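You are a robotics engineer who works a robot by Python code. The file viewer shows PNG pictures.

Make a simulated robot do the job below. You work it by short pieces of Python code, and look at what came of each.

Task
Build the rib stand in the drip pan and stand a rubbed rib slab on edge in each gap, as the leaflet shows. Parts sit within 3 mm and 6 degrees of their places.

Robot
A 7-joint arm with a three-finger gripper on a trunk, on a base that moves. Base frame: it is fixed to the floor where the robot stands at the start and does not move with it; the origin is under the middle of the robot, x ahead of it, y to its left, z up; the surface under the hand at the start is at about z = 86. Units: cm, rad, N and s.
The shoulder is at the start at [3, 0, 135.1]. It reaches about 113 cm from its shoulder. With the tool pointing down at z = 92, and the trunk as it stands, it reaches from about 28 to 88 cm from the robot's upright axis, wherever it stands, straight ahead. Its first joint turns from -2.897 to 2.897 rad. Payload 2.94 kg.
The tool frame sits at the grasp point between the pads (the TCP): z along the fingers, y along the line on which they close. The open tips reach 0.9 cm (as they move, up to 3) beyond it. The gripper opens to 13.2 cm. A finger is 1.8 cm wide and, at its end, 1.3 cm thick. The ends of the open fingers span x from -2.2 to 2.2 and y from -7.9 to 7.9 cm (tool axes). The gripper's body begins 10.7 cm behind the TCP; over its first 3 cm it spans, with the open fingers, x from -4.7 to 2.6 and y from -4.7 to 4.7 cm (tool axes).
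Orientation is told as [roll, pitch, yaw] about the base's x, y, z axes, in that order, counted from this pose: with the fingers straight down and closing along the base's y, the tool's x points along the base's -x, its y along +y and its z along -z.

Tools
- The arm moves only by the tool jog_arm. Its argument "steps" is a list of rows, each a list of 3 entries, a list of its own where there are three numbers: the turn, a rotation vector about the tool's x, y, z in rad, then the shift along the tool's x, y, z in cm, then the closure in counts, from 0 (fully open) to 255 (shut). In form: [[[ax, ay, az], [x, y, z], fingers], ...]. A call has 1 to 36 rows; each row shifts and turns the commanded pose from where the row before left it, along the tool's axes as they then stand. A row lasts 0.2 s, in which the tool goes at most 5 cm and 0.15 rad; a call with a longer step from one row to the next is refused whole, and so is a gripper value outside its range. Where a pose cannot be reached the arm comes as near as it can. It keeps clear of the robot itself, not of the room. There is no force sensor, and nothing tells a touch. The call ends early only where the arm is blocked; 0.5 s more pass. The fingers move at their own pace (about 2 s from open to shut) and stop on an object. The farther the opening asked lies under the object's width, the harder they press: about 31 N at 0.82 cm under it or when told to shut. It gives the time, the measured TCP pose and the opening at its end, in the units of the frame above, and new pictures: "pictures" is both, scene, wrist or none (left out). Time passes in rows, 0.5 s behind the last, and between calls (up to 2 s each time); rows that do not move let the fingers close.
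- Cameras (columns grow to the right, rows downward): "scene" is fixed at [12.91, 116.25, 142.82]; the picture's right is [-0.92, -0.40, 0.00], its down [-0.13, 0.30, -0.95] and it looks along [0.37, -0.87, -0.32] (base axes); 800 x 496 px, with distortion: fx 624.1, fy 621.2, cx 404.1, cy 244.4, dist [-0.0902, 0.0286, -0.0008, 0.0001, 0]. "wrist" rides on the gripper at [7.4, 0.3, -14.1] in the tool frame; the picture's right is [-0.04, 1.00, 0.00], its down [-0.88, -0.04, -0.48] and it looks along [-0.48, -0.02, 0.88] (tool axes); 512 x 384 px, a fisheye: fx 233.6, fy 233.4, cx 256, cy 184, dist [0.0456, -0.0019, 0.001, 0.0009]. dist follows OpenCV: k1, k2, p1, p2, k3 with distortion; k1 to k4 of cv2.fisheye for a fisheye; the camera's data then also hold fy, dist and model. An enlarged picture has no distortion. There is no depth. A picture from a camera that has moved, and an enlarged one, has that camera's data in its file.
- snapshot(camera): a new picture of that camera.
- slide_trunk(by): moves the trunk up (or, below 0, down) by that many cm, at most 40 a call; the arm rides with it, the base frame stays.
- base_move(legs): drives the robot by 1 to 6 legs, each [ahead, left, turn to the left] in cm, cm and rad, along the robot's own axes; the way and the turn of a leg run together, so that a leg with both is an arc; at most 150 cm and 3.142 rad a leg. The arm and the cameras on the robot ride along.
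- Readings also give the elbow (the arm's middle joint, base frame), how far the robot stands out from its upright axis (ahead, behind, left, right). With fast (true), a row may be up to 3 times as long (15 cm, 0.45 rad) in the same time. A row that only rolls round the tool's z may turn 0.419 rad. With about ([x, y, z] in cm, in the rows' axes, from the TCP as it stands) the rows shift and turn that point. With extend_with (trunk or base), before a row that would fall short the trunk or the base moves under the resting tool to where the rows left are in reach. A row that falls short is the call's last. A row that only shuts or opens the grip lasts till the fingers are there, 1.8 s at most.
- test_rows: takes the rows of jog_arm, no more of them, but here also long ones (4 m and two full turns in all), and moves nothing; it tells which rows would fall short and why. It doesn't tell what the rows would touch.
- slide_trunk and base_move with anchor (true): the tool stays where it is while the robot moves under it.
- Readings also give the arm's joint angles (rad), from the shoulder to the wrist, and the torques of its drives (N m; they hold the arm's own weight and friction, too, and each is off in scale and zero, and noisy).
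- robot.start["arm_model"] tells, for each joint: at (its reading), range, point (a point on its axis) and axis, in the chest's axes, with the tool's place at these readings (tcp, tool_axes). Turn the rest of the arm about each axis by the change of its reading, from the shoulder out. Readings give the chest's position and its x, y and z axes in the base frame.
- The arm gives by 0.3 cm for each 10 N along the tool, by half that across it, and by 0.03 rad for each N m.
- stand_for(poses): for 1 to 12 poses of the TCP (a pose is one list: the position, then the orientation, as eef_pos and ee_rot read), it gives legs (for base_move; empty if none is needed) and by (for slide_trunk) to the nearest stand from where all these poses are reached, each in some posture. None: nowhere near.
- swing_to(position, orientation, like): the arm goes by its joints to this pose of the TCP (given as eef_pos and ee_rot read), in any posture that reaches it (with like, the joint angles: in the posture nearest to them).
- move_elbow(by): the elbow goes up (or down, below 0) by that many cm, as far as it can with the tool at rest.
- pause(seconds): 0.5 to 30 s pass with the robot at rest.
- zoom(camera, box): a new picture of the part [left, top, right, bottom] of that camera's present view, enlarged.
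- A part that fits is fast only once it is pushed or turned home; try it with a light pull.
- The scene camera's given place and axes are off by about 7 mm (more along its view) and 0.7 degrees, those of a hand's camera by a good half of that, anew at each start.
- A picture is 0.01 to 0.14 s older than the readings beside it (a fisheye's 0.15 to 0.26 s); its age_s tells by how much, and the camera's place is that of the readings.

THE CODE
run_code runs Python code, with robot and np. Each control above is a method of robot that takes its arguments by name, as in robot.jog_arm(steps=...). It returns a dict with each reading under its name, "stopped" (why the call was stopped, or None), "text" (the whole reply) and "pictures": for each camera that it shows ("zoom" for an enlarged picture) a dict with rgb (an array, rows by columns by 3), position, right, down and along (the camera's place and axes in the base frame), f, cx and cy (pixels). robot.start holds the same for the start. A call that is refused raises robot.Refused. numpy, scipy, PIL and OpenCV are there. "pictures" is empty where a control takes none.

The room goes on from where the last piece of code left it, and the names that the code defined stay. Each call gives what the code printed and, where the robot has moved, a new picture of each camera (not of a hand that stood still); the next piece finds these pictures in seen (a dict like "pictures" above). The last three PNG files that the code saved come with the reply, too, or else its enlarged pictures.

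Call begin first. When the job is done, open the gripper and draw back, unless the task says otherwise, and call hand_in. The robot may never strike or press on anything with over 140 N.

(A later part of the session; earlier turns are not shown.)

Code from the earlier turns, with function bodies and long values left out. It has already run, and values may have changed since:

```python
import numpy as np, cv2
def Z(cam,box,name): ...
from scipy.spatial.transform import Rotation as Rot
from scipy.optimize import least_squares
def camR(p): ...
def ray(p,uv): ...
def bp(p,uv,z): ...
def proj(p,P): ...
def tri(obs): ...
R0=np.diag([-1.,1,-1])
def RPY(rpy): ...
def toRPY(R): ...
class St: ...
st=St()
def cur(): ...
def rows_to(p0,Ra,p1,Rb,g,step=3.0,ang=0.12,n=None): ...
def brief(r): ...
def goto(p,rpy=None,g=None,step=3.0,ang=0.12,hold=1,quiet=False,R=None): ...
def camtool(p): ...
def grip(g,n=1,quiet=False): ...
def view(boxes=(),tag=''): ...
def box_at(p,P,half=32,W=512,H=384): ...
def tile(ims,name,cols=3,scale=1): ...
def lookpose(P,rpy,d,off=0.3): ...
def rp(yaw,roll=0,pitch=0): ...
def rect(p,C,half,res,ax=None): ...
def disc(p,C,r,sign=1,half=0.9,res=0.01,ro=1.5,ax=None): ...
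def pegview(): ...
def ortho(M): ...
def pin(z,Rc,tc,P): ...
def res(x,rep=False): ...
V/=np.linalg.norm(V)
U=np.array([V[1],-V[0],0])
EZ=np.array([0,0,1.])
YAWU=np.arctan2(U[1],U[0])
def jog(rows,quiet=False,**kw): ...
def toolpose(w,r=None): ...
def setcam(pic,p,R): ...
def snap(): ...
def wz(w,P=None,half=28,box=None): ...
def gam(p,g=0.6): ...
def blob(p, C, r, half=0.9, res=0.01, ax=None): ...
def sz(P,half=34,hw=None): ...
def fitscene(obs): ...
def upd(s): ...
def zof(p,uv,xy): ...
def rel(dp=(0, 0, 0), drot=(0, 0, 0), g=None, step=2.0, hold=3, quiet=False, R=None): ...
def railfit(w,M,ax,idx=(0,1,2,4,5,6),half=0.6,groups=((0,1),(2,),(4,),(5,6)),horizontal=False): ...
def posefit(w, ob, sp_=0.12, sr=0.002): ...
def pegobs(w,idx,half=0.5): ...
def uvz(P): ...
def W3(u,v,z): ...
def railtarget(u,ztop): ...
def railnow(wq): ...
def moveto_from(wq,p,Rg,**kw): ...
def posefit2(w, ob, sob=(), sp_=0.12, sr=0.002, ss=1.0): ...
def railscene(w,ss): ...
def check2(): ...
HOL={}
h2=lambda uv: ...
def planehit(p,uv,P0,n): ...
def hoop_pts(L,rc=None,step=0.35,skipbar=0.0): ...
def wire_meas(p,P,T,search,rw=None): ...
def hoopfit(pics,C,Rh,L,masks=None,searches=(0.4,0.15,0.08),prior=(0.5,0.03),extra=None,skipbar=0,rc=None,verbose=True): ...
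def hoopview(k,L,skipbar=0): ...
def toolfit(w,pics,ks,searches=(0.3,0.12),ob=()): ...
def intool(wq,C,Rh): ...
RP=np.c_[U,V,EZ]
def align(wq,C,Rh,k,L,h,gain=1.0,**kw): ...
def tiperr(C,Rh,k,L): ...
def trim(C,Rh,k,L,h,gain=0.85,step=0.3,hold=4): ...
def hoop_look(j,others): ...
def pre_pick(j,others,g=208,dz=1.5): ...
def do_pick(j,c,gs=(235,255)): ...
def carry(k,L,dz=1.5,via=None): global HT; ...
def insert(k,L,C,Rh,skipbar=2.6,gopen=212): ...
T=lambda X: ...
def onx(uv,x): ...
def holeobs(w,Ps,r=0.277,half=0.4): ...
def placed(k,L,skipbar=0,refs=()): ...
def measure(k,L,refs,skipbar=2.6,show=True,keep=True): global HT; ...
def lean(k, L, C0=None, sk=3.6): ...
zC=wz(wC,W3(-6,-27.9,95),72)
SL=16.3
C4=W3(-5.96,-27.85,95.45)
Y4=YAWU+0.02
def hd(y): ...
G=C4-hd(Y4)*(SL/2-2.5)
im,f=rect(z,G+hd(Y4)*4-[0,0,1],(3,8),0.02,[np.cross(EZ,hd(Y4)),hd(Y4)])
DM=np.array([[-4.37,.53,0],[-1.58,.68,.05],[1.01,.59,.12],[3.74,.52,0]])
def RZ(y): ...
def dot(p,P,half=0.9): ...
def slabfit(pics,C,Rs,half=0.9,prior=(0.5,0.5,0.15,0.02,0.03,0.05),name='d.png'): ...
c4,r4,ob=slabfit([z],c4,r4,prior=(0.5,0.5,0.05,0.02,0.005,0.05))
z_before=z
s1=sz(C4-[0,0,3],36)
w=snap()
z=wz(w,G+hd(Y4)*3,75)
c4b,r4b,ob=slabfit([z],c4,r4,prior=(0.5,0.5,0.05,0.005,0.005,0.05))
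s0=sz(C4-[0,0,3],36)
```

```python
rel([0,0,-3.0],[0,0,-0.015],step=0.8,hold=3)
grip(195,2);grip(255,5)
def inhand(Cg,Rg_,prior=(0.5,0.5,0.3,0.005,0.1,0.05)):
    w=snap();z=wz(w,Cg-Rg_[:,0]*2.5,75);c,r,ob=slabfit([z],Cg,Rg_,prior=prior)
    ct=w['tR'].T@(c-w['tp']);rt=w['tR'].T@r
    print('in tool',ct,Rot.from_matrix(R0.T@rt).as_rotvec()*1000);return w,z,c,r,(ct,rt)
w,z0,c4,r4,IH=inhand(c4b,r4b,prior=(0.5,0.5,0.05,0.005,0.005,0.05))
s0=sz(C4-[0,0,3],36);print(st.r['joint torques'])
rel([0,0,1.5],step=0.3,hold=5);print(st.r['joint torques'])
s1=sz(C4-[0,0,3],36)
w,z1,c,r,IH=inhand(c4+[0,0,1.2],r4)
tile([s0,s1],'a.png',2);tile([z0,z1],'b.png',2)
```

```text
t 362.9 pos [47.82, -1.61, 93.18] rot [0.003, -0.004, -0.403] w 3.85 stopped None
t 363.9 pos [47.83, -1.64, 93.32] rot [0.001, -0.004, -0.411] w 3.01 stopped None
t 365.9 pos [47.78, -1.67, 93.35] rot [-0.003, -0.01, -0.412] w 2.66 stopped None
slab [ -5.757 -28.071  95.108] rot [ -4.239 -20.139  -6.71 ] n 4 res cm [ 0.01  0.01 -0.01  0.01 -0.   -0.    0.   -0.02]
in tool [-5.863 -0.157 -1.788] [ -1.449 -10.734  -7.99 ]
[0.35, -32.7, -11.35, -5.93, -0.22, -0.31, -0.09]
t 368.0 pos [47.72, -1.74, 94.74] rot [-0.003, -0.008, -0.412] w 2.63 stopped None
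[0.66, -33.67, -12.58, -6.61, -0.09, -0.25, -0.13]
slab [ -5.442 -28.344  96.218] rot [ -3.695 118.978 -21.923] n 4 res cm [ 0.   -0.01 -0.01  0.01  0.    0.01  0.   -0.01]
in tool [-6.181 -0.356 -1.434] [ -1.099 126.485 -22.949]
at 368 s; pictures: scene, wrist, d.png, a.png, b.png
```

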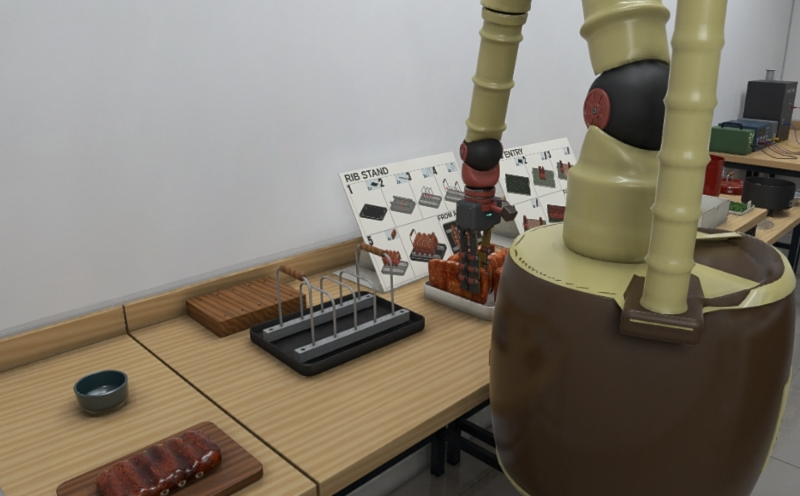

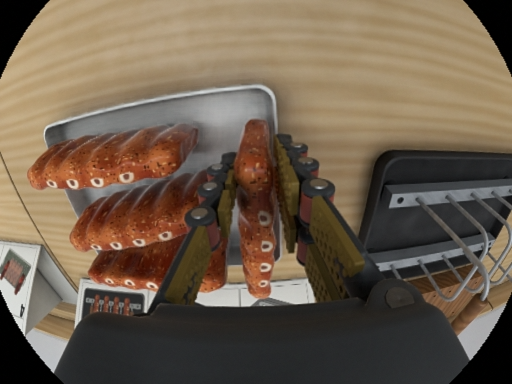

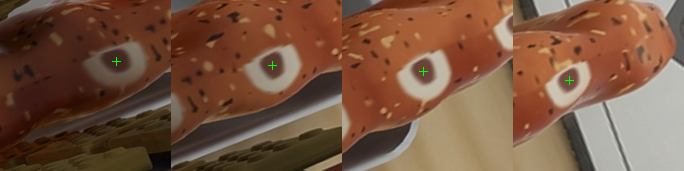

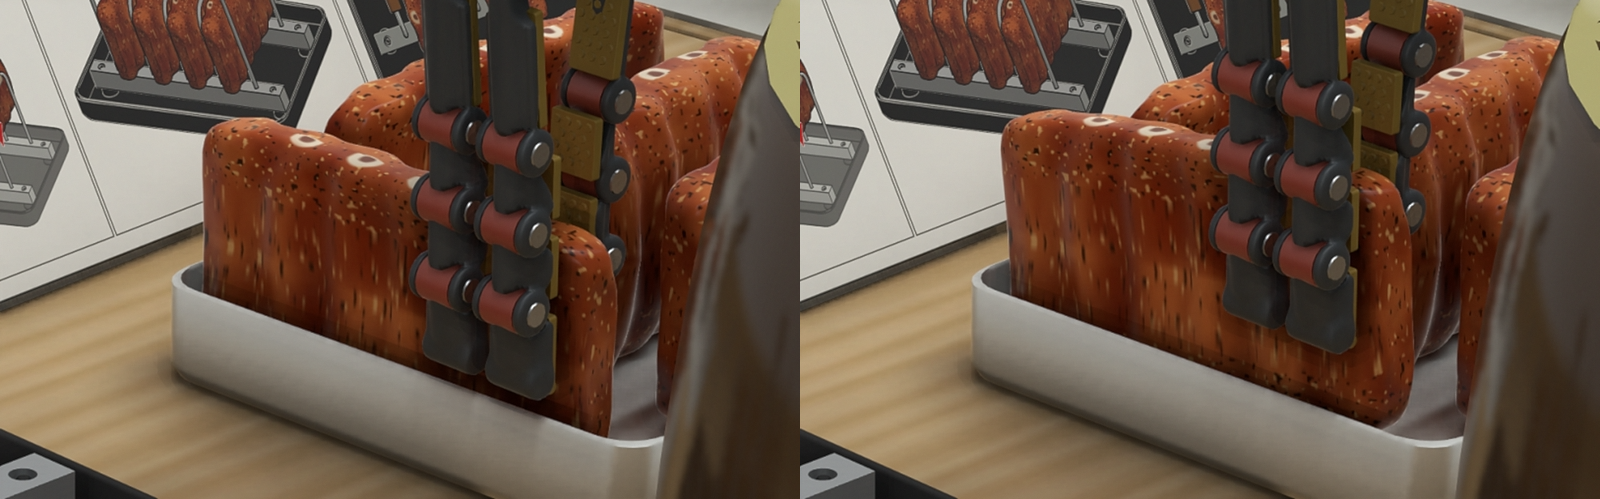

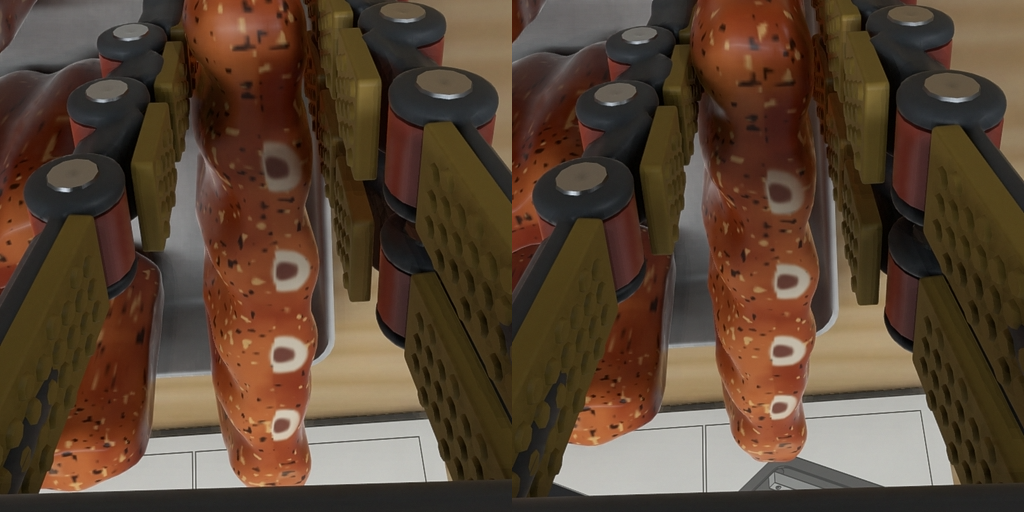

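```python
rel([0,0,-1.45],step=0.3,hold=3)
grip(215,2);grip(200,2);grip(180,3)
rel([0,0,9],step=1.5,hold=3)
w=snap();z=wz(w,C4-hd(Y4)*2,70);c4,r4,ob=slabfit([z],c4,r4,prior=(0.5,0.5,0.05,0.005,0.005,0.05))
def RPITCH(yaw,th): return RZ(yaw)@RPY([0,-th,0])
print(RPITCH(YAWU,0.785)[:,2]@RP)
p0,Ra=cur()
for P,yw in [(W3(-11.6,-28,95.4),YAWU),(W3(-8.7,-7.3,98.3),YAWU),(W3(-8.7,7.3,98.3),YAWU),(W3(-8.7,7.3,110),YAWU)]:
    print(robot.test_rows(steps=rows_to(p0,Ra,P,RPITCH(yw,0.785),180,step=5,ang=0.15))['text'])
tile([sz(C4-[0,0,3],36),z],'a.png',2)
```

```text
t 369.7 pos [47.66, -1.64, 93.2] rot [-0.004, -0.012, -0.41] w 2.63 stopped None
t 370.3 pos [47.64, -1.67, 93.2] rot [-0.003, -0.008, -0.408] w 2.63 stopped None
t 371.4 pos [47.66, -1.68, 93.18] rot [-0.003, -0.006, -0.408] w 2.8 stopped None
t 372.8 pos [47.66, -1.63, 93.25] rot [-0.003, -0.006, -0.408] w 3.92 stopped None
t 374.7 pos [47.84, -1.79, 102.22] rot [-0.003, -0.006, -0.408] w 3.92 stopped None
slab [ -5.726 -28.29   95.107] rot [ -4.059 -20.004 -29.968] n 4 res cm [ 0.01 -0.01 -0.01  0.01 -0.   -0.    0.01 -0.  ]
[ 0.707  0.    -0.707]
every row is in reach
would fall short: row 5, 6 (row 5: joint 3, 5, 7 at its end (1 is at the shoulder); short by 1.0 cm and 0.035 rad; another posture of the arm reaches the last pose; with extend_with the robot looks for a place from which the rows are in reach)
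every row is in reach
every row is in reach
at 375 s; pictures: scene, wrist, d.png, a.png
```

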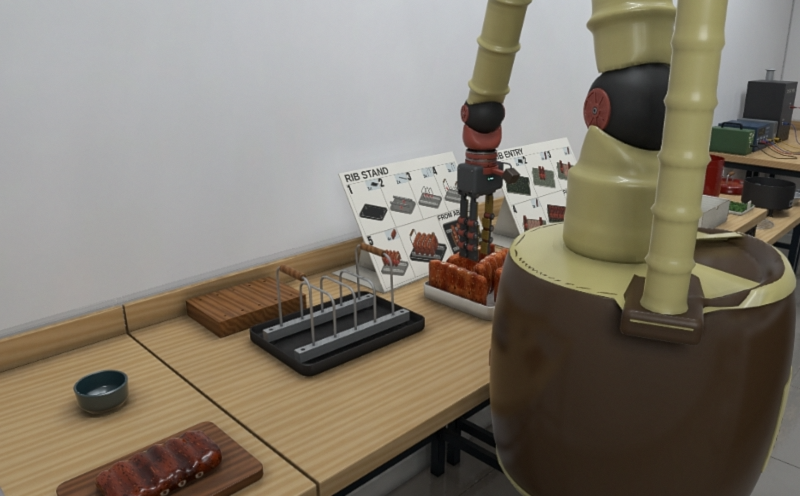

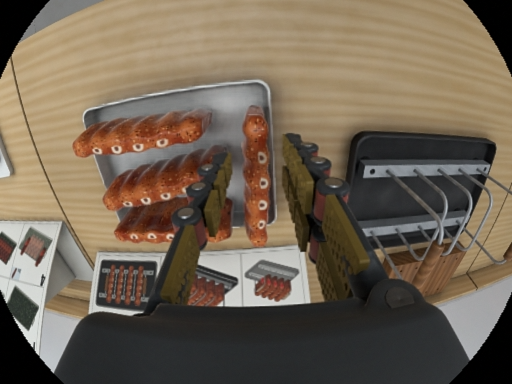

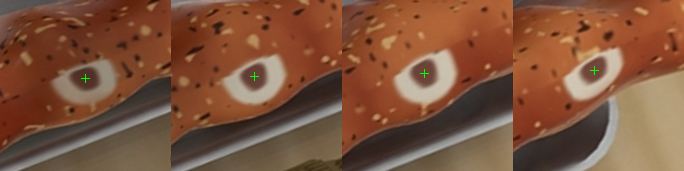

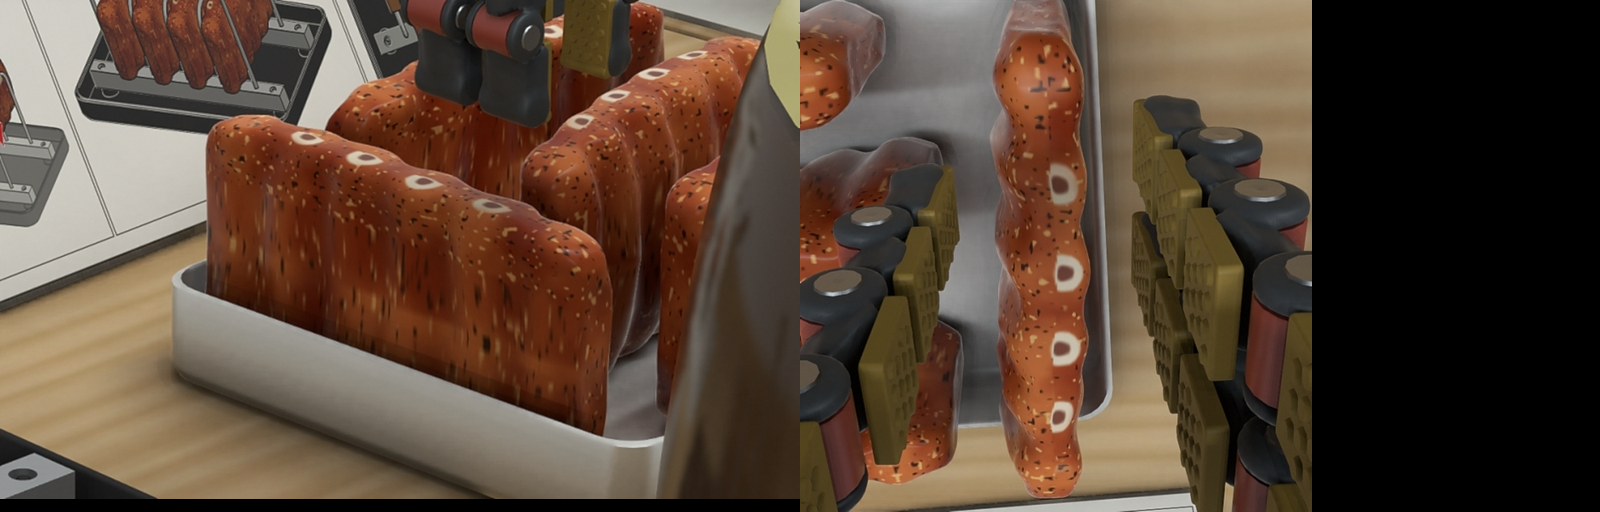

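```python
DM[:,2]+=-0.018*-DM[:,0]   # take the apparent pitch out of the mark model
c4[2]=95.1
y4=np.arctan2(r4[1,0],r4[0,0]);r4=RZ(y4)
G=c4-hd(y4)*5.35+0.05*np.cross(EZ,hd(y4))
moveto_from(w,np.r_[G[:2],94.6],RPY([0,0,y4+0.06]),step=1.5,hold=3)
grip(195,2);grip(255,5)
w,z0,c,r,IH=inhand(c4,r4,prior=(0.5,0.5,0.05,0.005,0.005,0.05))
zc0=wz(w,box=[215,110,305,200])
s0=sz(C4-[0,0,3],36)
rel([0,0,1.0],step=0.3,hold=5);print(st.r['joint torques'])
s1=sz(C4-[0,0,3],36)
w,z1,c,r,IH=inhand(c+[0,0,0.8],r)
zc1=wz(w,box=[215,110,305,200])
tile([s0,s1],'a.png',2);tile([zc0,zc1],'b.png',2,scale=1.5)
```

```text
t 376.6 pos [48.25, -1.84, 94.67] rot [0.002, 0.001, -0.382] w 3.92 stopped None
t 377.6 pos [48.41, -2.0, 94.48] rot [0.002, 0.002, -0.382] w 3.13 stopped None
t 379.4 pos [48.27, -1.87, 94.47] rot [0.004, 0.004, -0.383] w 2.63 stopped None
slab [ -5.798 -28.158  95.075] rot [ -0.154   2.121 -36.255] n 4 res cm [ 0.01 -0.02 -0.01  0.01  0.    0.01  0.    0.01]
in tool [-5.295 -0.375 -0.617] [ -3.453  -1.788 -66.297]
t 381.3 pos [48.26, -1.92, 95.39] rot [0.004, 0.005, -0.383] w 2.63 stopped None
[0.11, -33.85, -13.05, -7.37, -0.15, -0.06, -0.18]
slab [ -5.564 -28.193  95.716] rot [  1.3    87.089 -32.6  ] n 4 res cm [ 0.   -0.01 -0.01  0.01 -0.    0.01  0.   -0.01]
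in tool [-5.497 -0.37  -0.322] [  0.429  82.249 -62.949]
at 381 s; pictures: scene, wrist, d.png, a.png, b.png
```

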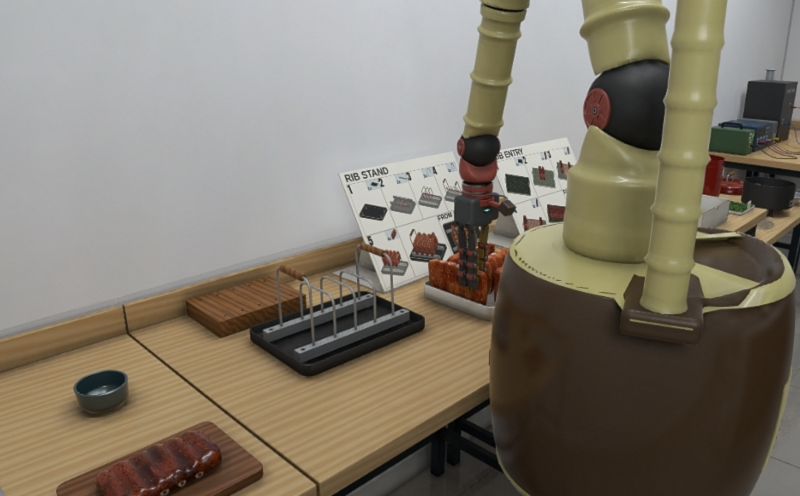

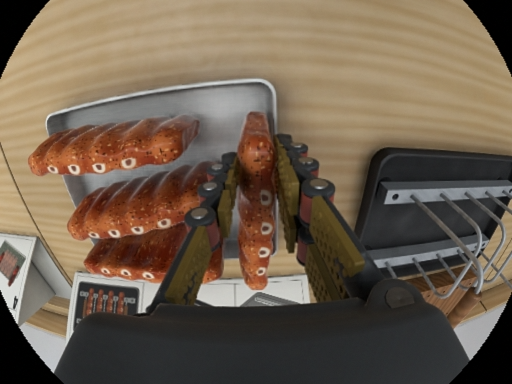

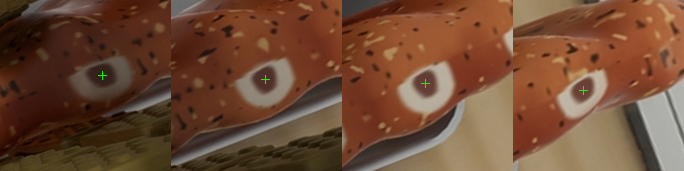

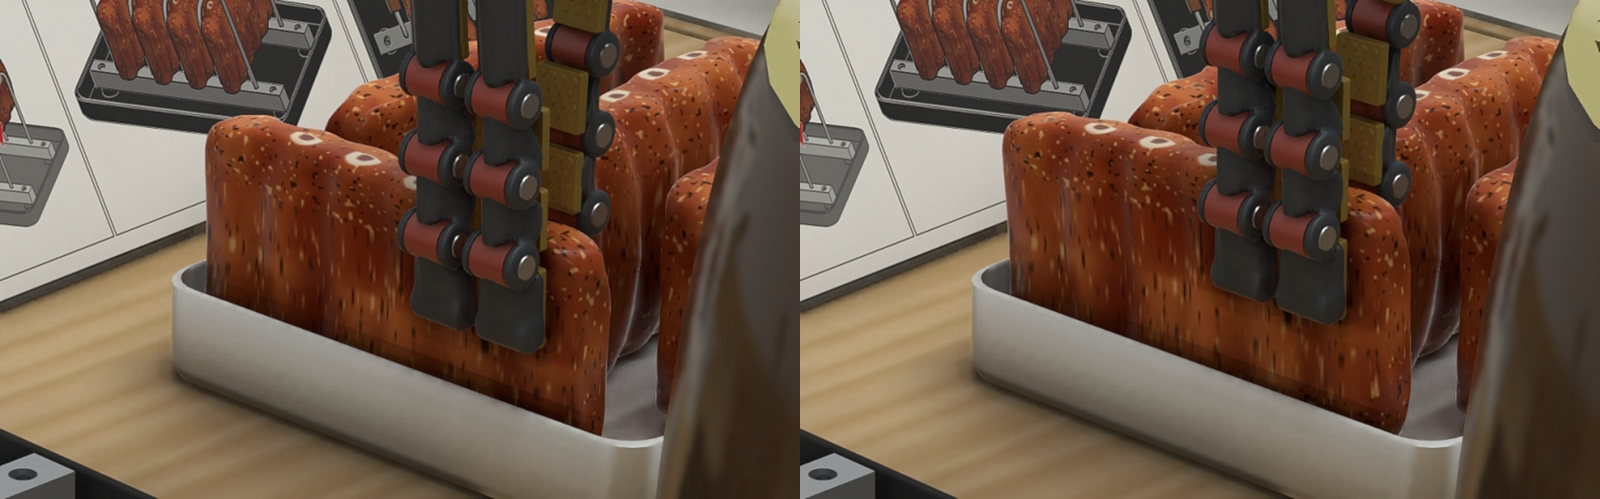

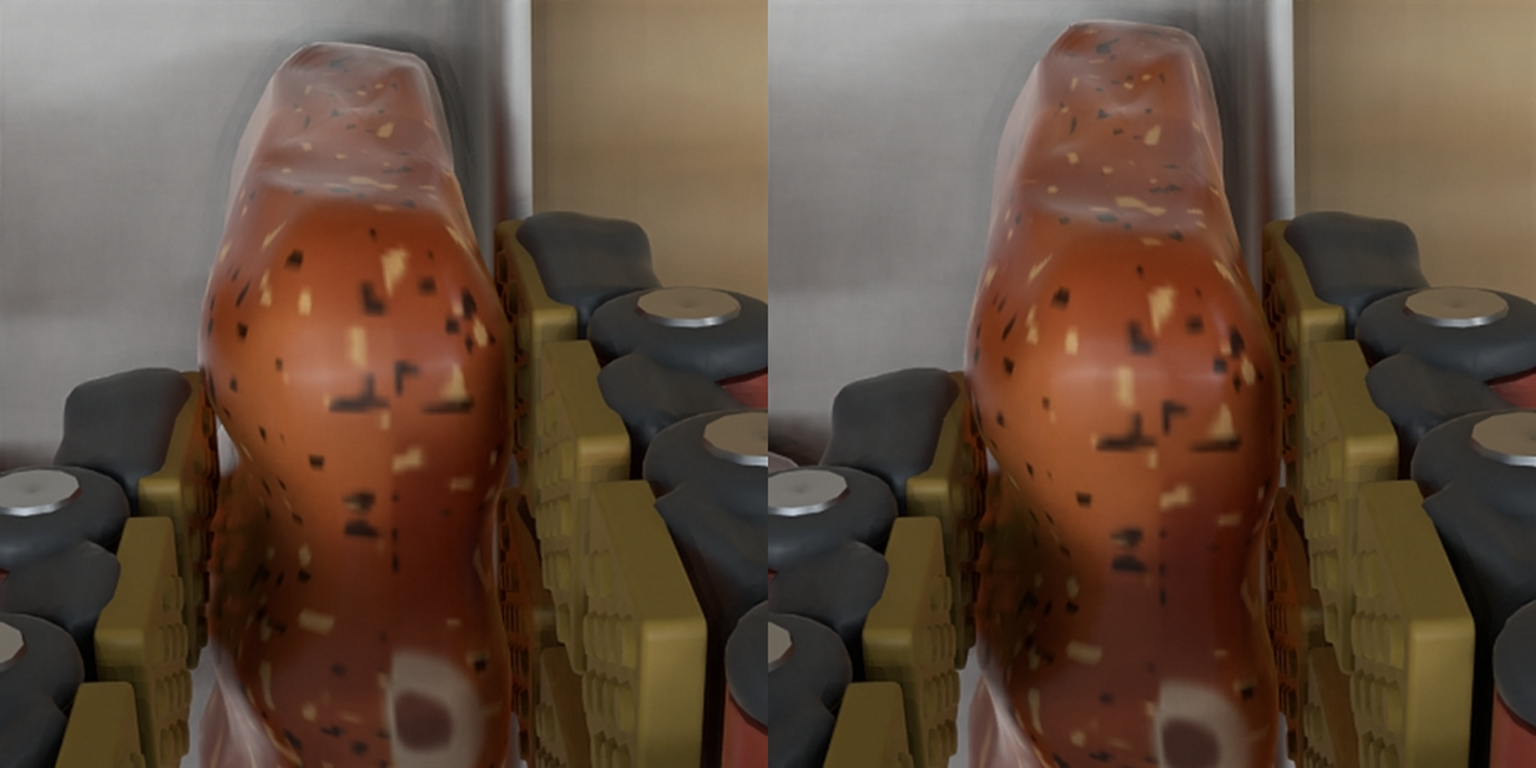

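```python
rel([0,0,-0.95],step=0.3,hold=3,quiet=True)
grip(215,2,True);grip(200,2,True);grip(184,3)
rel([0,0,1.2],step=0.6,hold=1,quiet=True)
rel(hd(y4)*2.65+0.0*V,[0,0,-0.02],step=0.7,hold=3)
grip(198,2,True);grip(255,5)
w,z0,c,r,IH=inhand(c4,r4,prior=(0.5,0.5,0.05,0.005,0.005,0.05))
s0=sz(C4-[0,0,3],36)
rel([0,0,1.0],step=0.3,hold=5);print(st.r['joint torques'])
s1=sz(C4-[0,0,3],36)
w,z1,c,r,IH=inhand(c+[0,0,0.9],r)
tile([s0,s1],'a.png',2)
```

```text
t 385.9 pos [48.1, -1.95, 94.63] rot [0.0, -0.003, -0.385] w 3.64 stopped None
t 388.4 pos [50.62, -2.95, 95.83] rot [0.002, 0.002, -0.402] w 3.64 stopped None
t 391.4 pos [50.66, -3.06, 95.85] rot [0.004, 0.007, -0.401] w 2.74 stopped None
slab [ -5.646 -28.171  95.118] rot [ 0.042 -1.678 -6.334] n 4 res cm [ 0.01  0.   -0.01  0.01 -0.   -0.01  0.   -0.02]
in tool [-2.74  -0.139  0.759] [ -4.372  -8.132 -17.913]
t 393.3 pos [50.56, -3.12, 96.8] rot [0.004, 0.0, -0.402] w 2.74 stopped None
[0.13, -36.26, -13.43, -7.79, -0.16, -0.27, -0.22]
slab [ -5.693 -28.27   95.987] rot [ -0.039 -17.4    -6.018] n 4 res cm [ 0.01 -0.   -0.01  0.01  0.   -0.    0.01 -0.  ]
in tool [-2.755 -0.135  0.774] [ -3.598 -17.71  -17.797]
at 393 s; pictures: scene, wrist, d.png, a.png
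```

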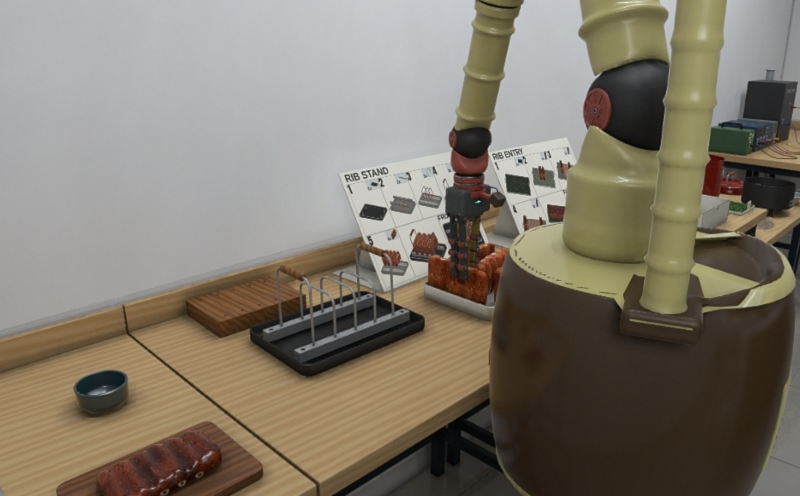

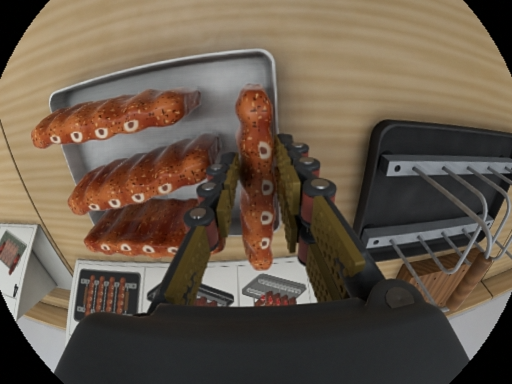

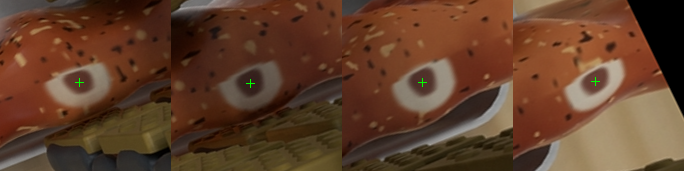

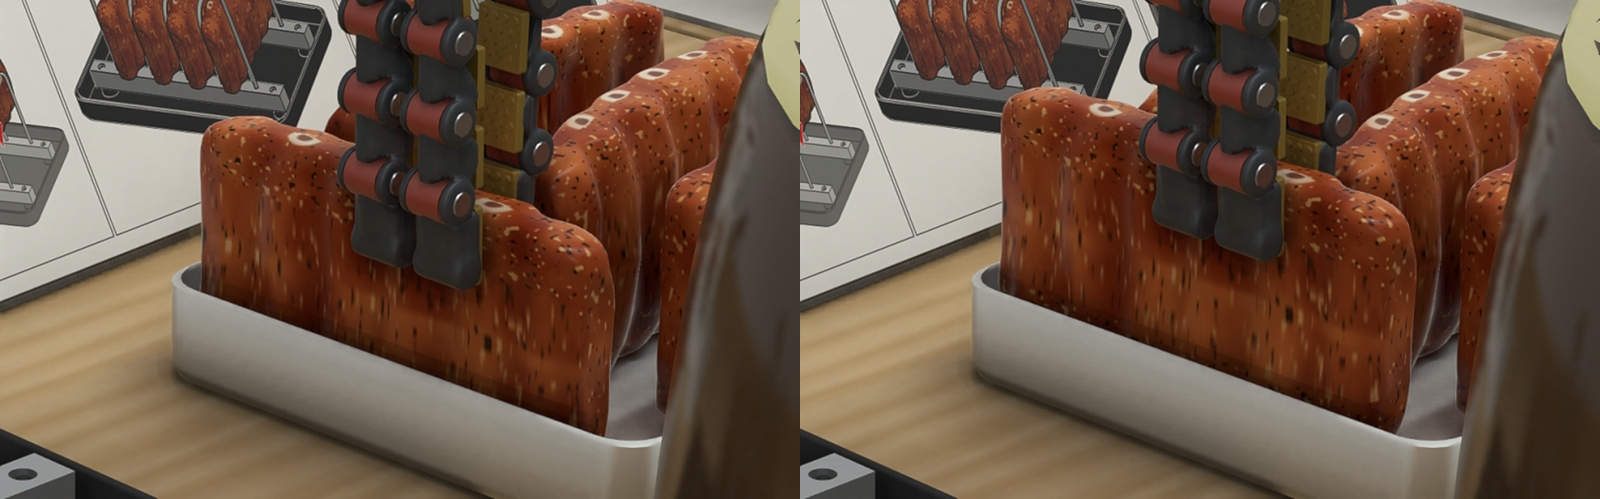

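```python
rel([0,0,4.5],step=1.0,hold=2)
w,z1,c,r,IH=inhand(c+[0,0,4.5],r)
IH=(IH[0],R0@Rot.from_rotvec([-0.004,-0.010,-0.018]).as_matrix())
GV=[-7.335,-2.445,2.445,7.335]
def slabtarget(u,v,ztop,yaw=0,pitch=0):
    Rs=RP@Rot.from_euler('zy',[yaw,pitch]).as_matrix();Rg=Rs@IH[1].T
    return W3(u,v,ztop)-Rg@IH[0],Rg
p,Rg=slabtarget(-16.5,-27,100.6);goto(p,R=Rg,step=2,hold=0)
p,Rg=slabtarget(-16.5,GV[0]+0.1,100.6);goto(p,R=Rg,step=2,hold=5)
PEGREF=[0,1]
w=snap();ob=holeobs(w,[]);wq=posefit2(w,ob)
Cg=wq['tp']+wq['tR']@IH[0];Rs=wq['tR']@IH[1];print(uvz(Cg))
z=wz(wq,Cg-Rs[:,0]*0.5,75);s=sz(Cg+Rs[:,0]*2-[0,0,4.5],38)
c,r,ob=slabfit([z,s],Cg,Rs,prior=(0.5,0.3,0.3,0.005,0.05,0.05),half=0.6)
tile([s],'a.png',scale=2)
```

```text
t 394.9 pos [50.66, -2.96, 101.15] rot [0.004, 0.0, -0.402] w 2.74 stopped None
slab [ -5.737 -28.08  100.411] rot [ -0.073 -15.624  -6.708] n 4 res cm [ 0.01 -0.01 -0.02  0.01  0.    0.    0.01 -0.  ]
in tool [-2.747 -0.133  0.761] [ -3.339 -15.721 -17.601]
t 396.5 pos [41.1, 2.16, 101.36] rot [-0.001, 0.01, -0.399] w 2.74 stopped None
t 400.4 pos [49.17, 20.7, 101.7] rot [0.007, 0.01, -0.391] w 2.74 stopped None
weak peg 0 0.29 0.18
posefit d [0.037 0.053 0.055] [ 0.366 -0.44   0.177] res (sigma) [0. 0.]
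[-16.602  -6.917 100.939]
slab [-16.675  -6.91  101.129] rot [ 3.064 21.065  7.018] n 6 res cm [0.02 0.03 0.   0.05 0.02 0.03 0.02 0.   0.06 0.04 0.06 0.03]
at 400 s; pictures: scene, wrist, d.png, a.png
```

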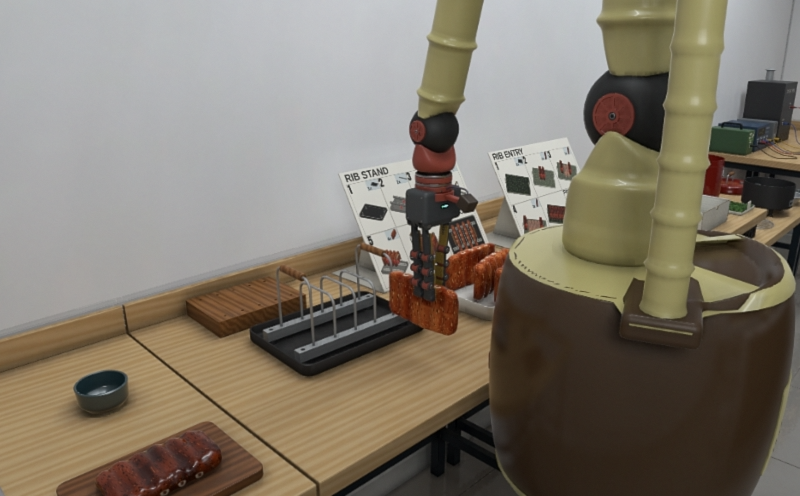

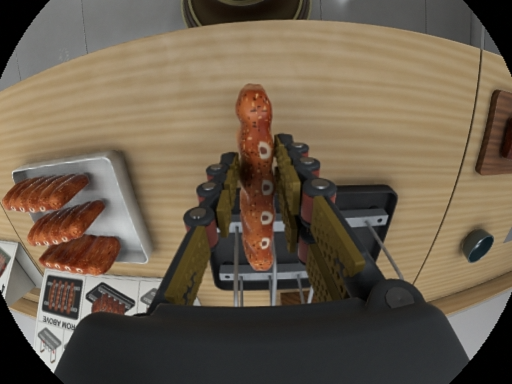

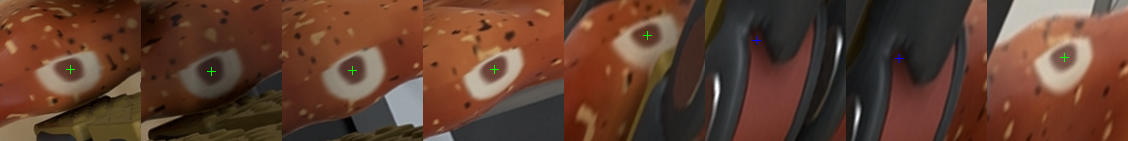

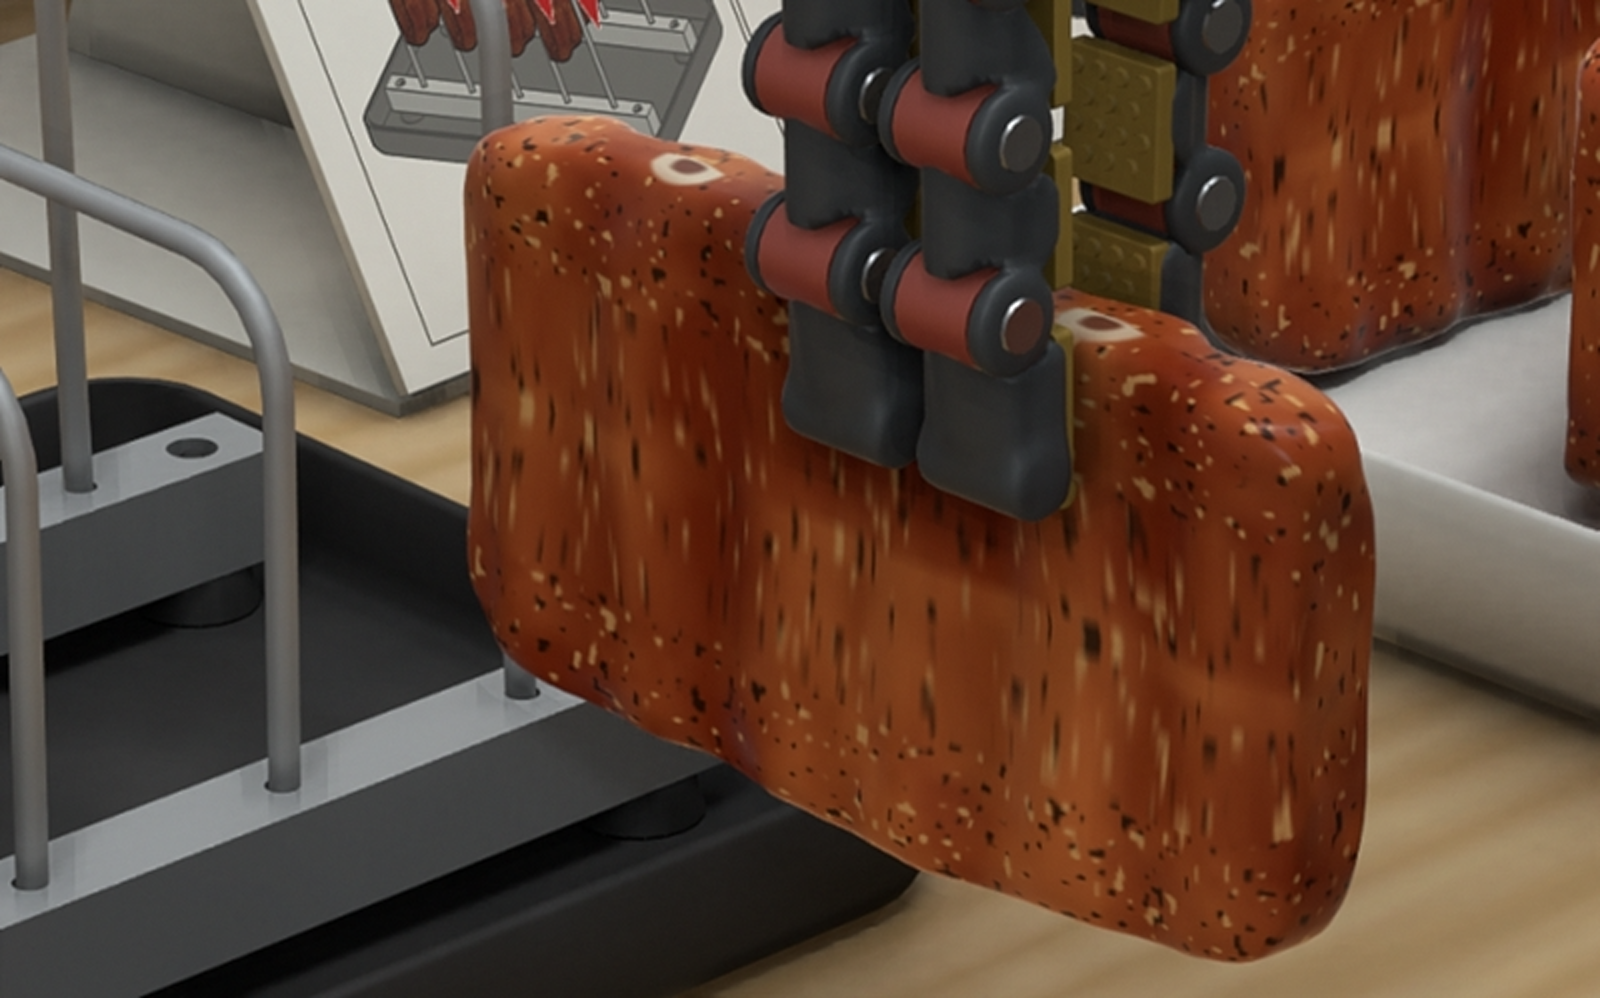

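```python
def slabnow(refs=(),pegs=None,sc=True,name='a.png',Cg=None,Rs=None,prior=(0.3,0.2,0.2,0.005,0.02,0.03),show=True):
    global PEGREF
    if pegs is not None: PEGREF=pegs
    w=snap();ob=holeobs(w,[HOL[r] for r in refs],half=0.5);wq=posefit2(w,ob) if ob else w
    if Cg is None: Cg=wq['tp']+wq['tR']@IH[0];Rs=wq['tR']@IH[1];print('by grip',uvz(Cg),Rot.from_matrix(RP.T@Rs).as_rotvec()*1000)
    z=wz(wq,Cg-Rs[:,0]*0.5,75);s=sz(Cg-[0,0,4.5],40)
    c,r,ob=slabfit([z,s] if sc else [z],Cg,Rs,prior=prior,half=0.6)
    print('tcp',uvz(wq['tp']),'in tool',wq['tR'].T@(c-wq['tp']))
    if show: tile([s,z],name,2)
    return wq,c,r,(Cg,Rs)
p,Rg=slabtarget(-16.5,GV[0]+0.1,98.45);moveto_from(wq,p,Rg,step=1,hold=4)
wq,c,r,_=slabnow(pegs=[1,3],show=False)
p,Rg=slabtarget(-11.5,GV[0]+0.1,98.45);moveto_from(wq,p,Rg,step=0.8,hold=4)
wq,c,r,_=slabnow(pegs=[1,3])
```

```text
t 401.9 pos [49.22, 20.36, 99.1] rot [0.005, 0.009, -0.39] w 2.74 stopped None
weak peg 3 0.09 0.05
posefit d [ 0.076 -0.05   0.065] [ 0.085 -0.573 -0.541] res (sigma) [-0.   0.1]
by grip [-16.263  -7.328  98.409] [ 1.458 -2.176  3.912]
slab [-16.375  -7.333  98.637] rot [ 1.398 20.514  6.309] n 6 res cm [ 0.01 -0.   -0.01  0.03  0.01  0.02  0.01 -0.    0.03  0.03  0.02  0.01]
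tcp [-19.006  -7.259  99.192] in tool [-2.633 -0.135  0.534]
t 404.0 pos [53.53, 18.43, 99.18] rot [0.004, 0.014, -0.4] w 2.74 stopped None
posefit d [ 0.066 -0.019  0.016] [-0.269 -0.895  0.837] res (sigma) [-0.2  0.   0.2  0. ]
by grip [-11.565  -7.325  98.423] [ 0.487  2.732 -4.176]
slab [-11.647  -7.323  98.603] rot [ 0.511 23.914 -1.416] n 6 res cm [ 0.02  0.01 -0.    0.04  0.01  0.02  0.02 -0.01  0.04  0.03  0.04  0.01]
tcp [-14.303  -7.233  99.22 ] in tool [-2.663 -0.129  0.583]
at 404 s; pictures: scene, wrist, d.png, a.png
```

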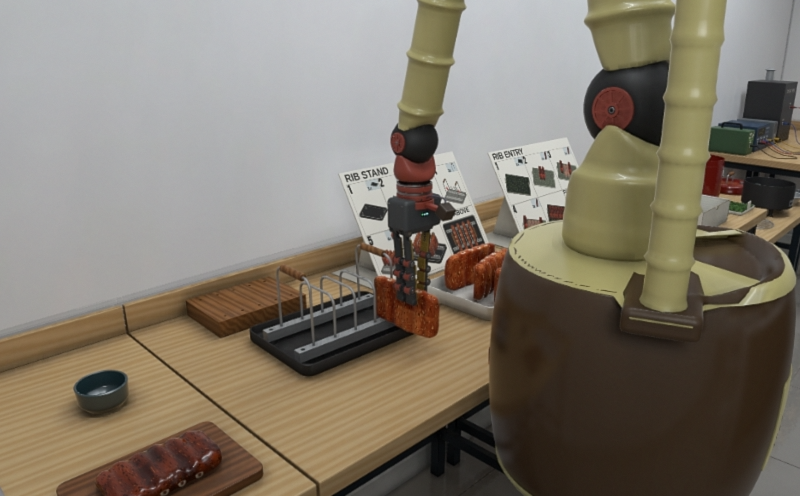

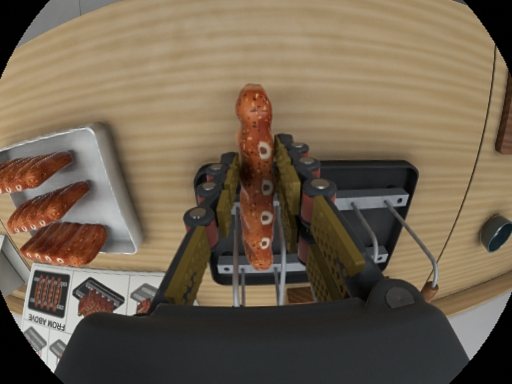

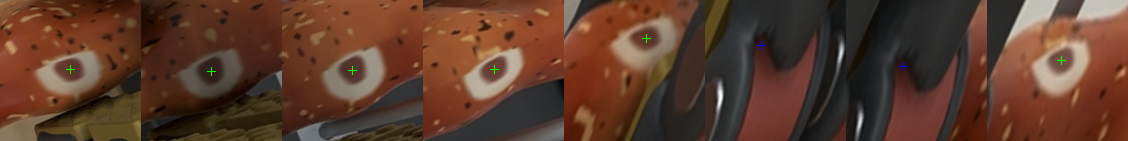

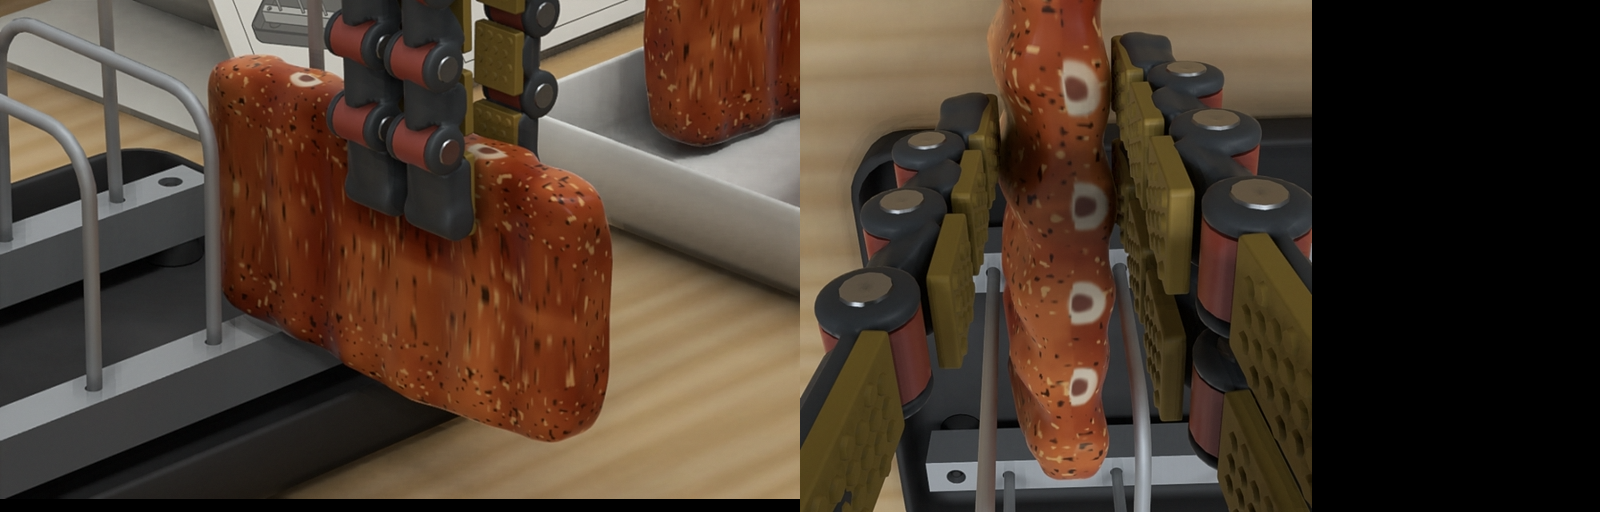

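```python
p,Rg=slabtarget(-5.85,GV[0]+0.03,98.4);rel(p-wq['tp'],step=0.8,hold=4)
wq,c,r,(Cg,Rs)=slabnow(pegs=[1,3],show=False);print(st.r['joint torques'])
e=uvz(Cg)
rel((-5.85-e[0])*0.7*U+(GV[0]-e[1])*0.7*V+[0,0,97.95-e[2]],step=0.15,hold=4);print(st.r['joint torques'])
wq,c,r,(Cg,Rs)=slabnow(pegs=[1,3],show=False)
rel([0,0,-0.25],step=0.1,hold=4);print(st.r['joint torques'])
wq,c,r,(Cg,Rs)=slabnow(pegs=[1,3])
```

```text
t 406.6 pos [58.86, 16.21, 99.22] rot [0.004, 0.014, -0.4] w 2.74 stopped None
posefit d [-0.071  0.012 -0.001] [-0.055 -0.     0.323] res (sigma) [-0.  -0.1 -0.   0.1]
by grip [-5.922 -7.313 98.426] [ 0.696  4.087 -4.777]
slab [-5.993 -7.308 98.593] rot [ 0.731 24.119 -2.057] n 6 res cm [ 0.02  0.02 -0.    0.04  0.02  0.02  0.03 -0.01  0.05  0.04  0.05  0.01]
tcp [-8.659 -7.219 99.226] in tool [-2.674 -0.127  0.595]
[0.07, -32.62, -12.69, -8.11, -0.33, 0.11, -0.27]
t 408.3 pos [58.81, 16.15, 98.78] rot [0.004, 0.014, -0.4] w 2.74 stopped None
[0.13, -32.17, -12.72, -8.0, -0.35, 0.09, -0.1]
weak peg 3 0.73 0.19
posefit d [-0.033  0.039 -0.001] [0.098 0.09  0.267] res (sigma) [ 0. -0.]
by grip [-5.962 -7.318 97.922] [-0.382  3.924 -4.915]
slab [-6.07  -7.318 98.148] rot [-0.332 25.666 -2.299] n 6 res cm [ 0.02  0.   -0.    0.04  0.01  0.03  0.02  0.    0.04  0.03  0.04  0.02]
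tcp [-8.7   -7.223 98.722] in tool [-2.636 -0.132  0.537]
t 409.8 pos [58.69, 16.19, 98.7] rot [0.006, 0.008, -0.4] w 2.74 stopped None
[0.04, -30.4, -11.26, -7.2, -0.2, -0.33, -0.21]
weak peg 3 0.7 0.26
posefit d [ 0.038 -0.048 -0.   ] [-0.126 -0.099 -0.317] res (sigma) [-0.  0.]
by grip [-5.917 -7.359 97.855] [ 1.668 -1.368 -5.032]
slab [-6.027 -7.358 98.087] rot [ 1.715 21.641 -2.078] n 6 res cm [0.02 0.01 0.   0.04 0.02 0.03 0.02 0.   0.05 0.04 0.05 0.02]
tcp [-8.659 -7.266 98.641] in tool [-2.635 -0.13   0.53 ]
at 410 s; pictures: scene, wrist, d.png, a.png
```

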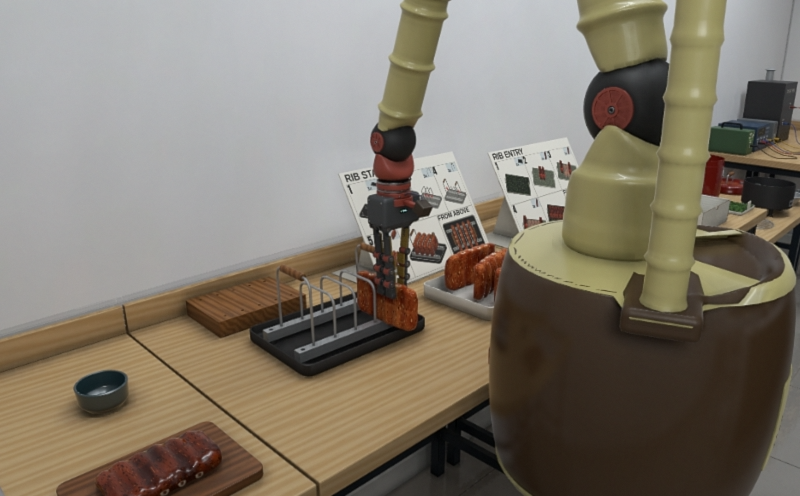

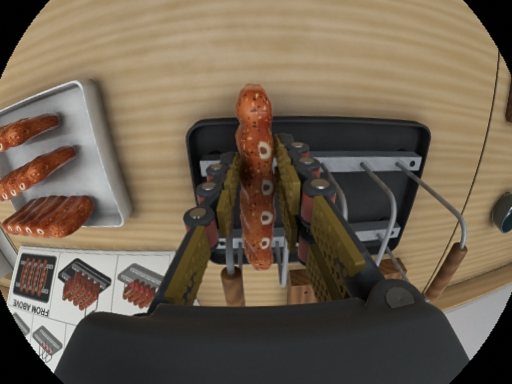

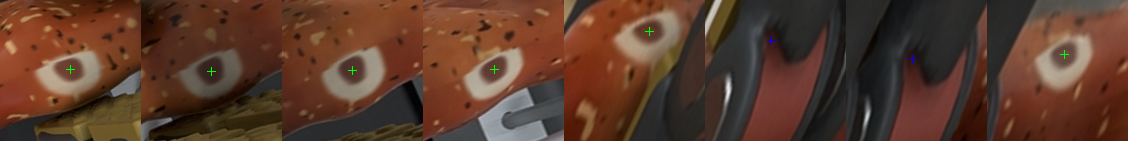

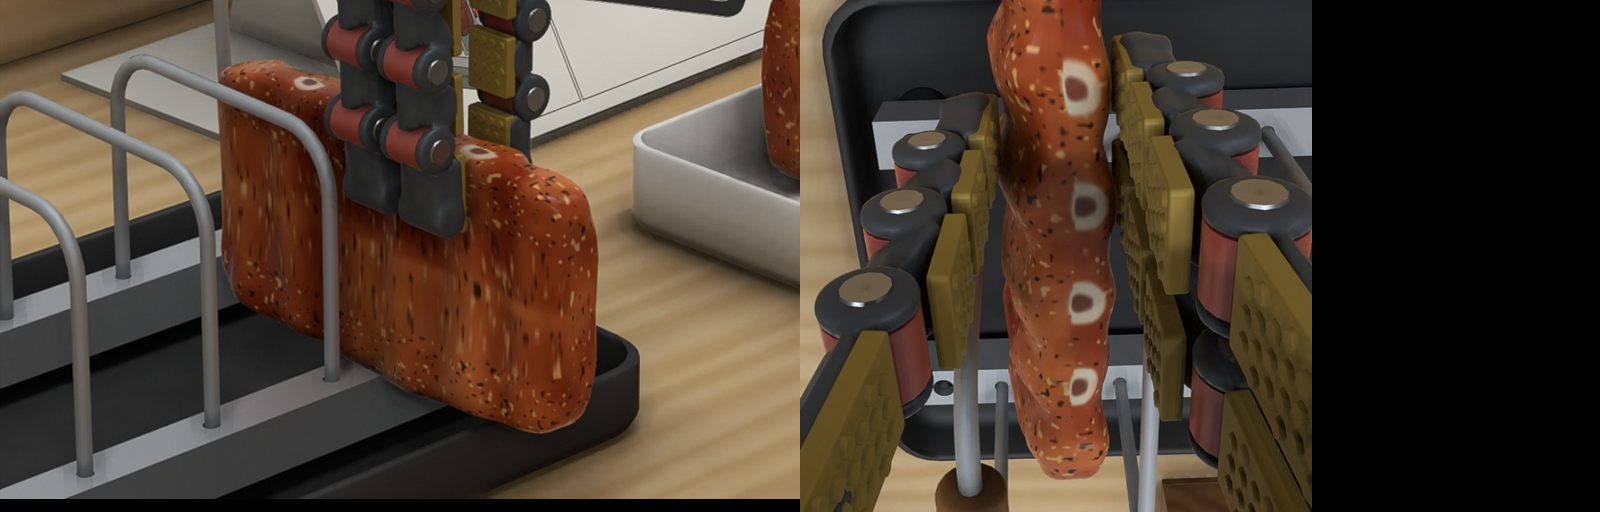

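```python
grip(212,2,True);grip(205,2,True);grip(197,3)
c0,r0=c,r
wq,c,r,_=slabnow(pegs=[1],Cg=c0,Rs=r0,prior=(0.3,0.2,0.2,0.01,0.1,0.03))
```

```text
t 412.5 pos [58.72, 16.04, 98.58] rot [0.006, 0.008, -0.4] w 3.0 stopped None
posefit d [-0.019  0.027  0.002] [0.08  0.043 0.169] res (sigma) [ 0. -0.]
slab [-6.061 -7.351 98.072] rot [ 1.41  17.245  0.769] n 6 res cm [ 0.02  0.01  0.    0.04  0.02  0.03  0.02 -0.    0.05  0.03  0.05  0.02]
tcp [-8.699 -7.237 98.524] in tool [-2.639 -0.155  0.428]
at 413 s; pictures: scene, wrist, d.png, a.png
```

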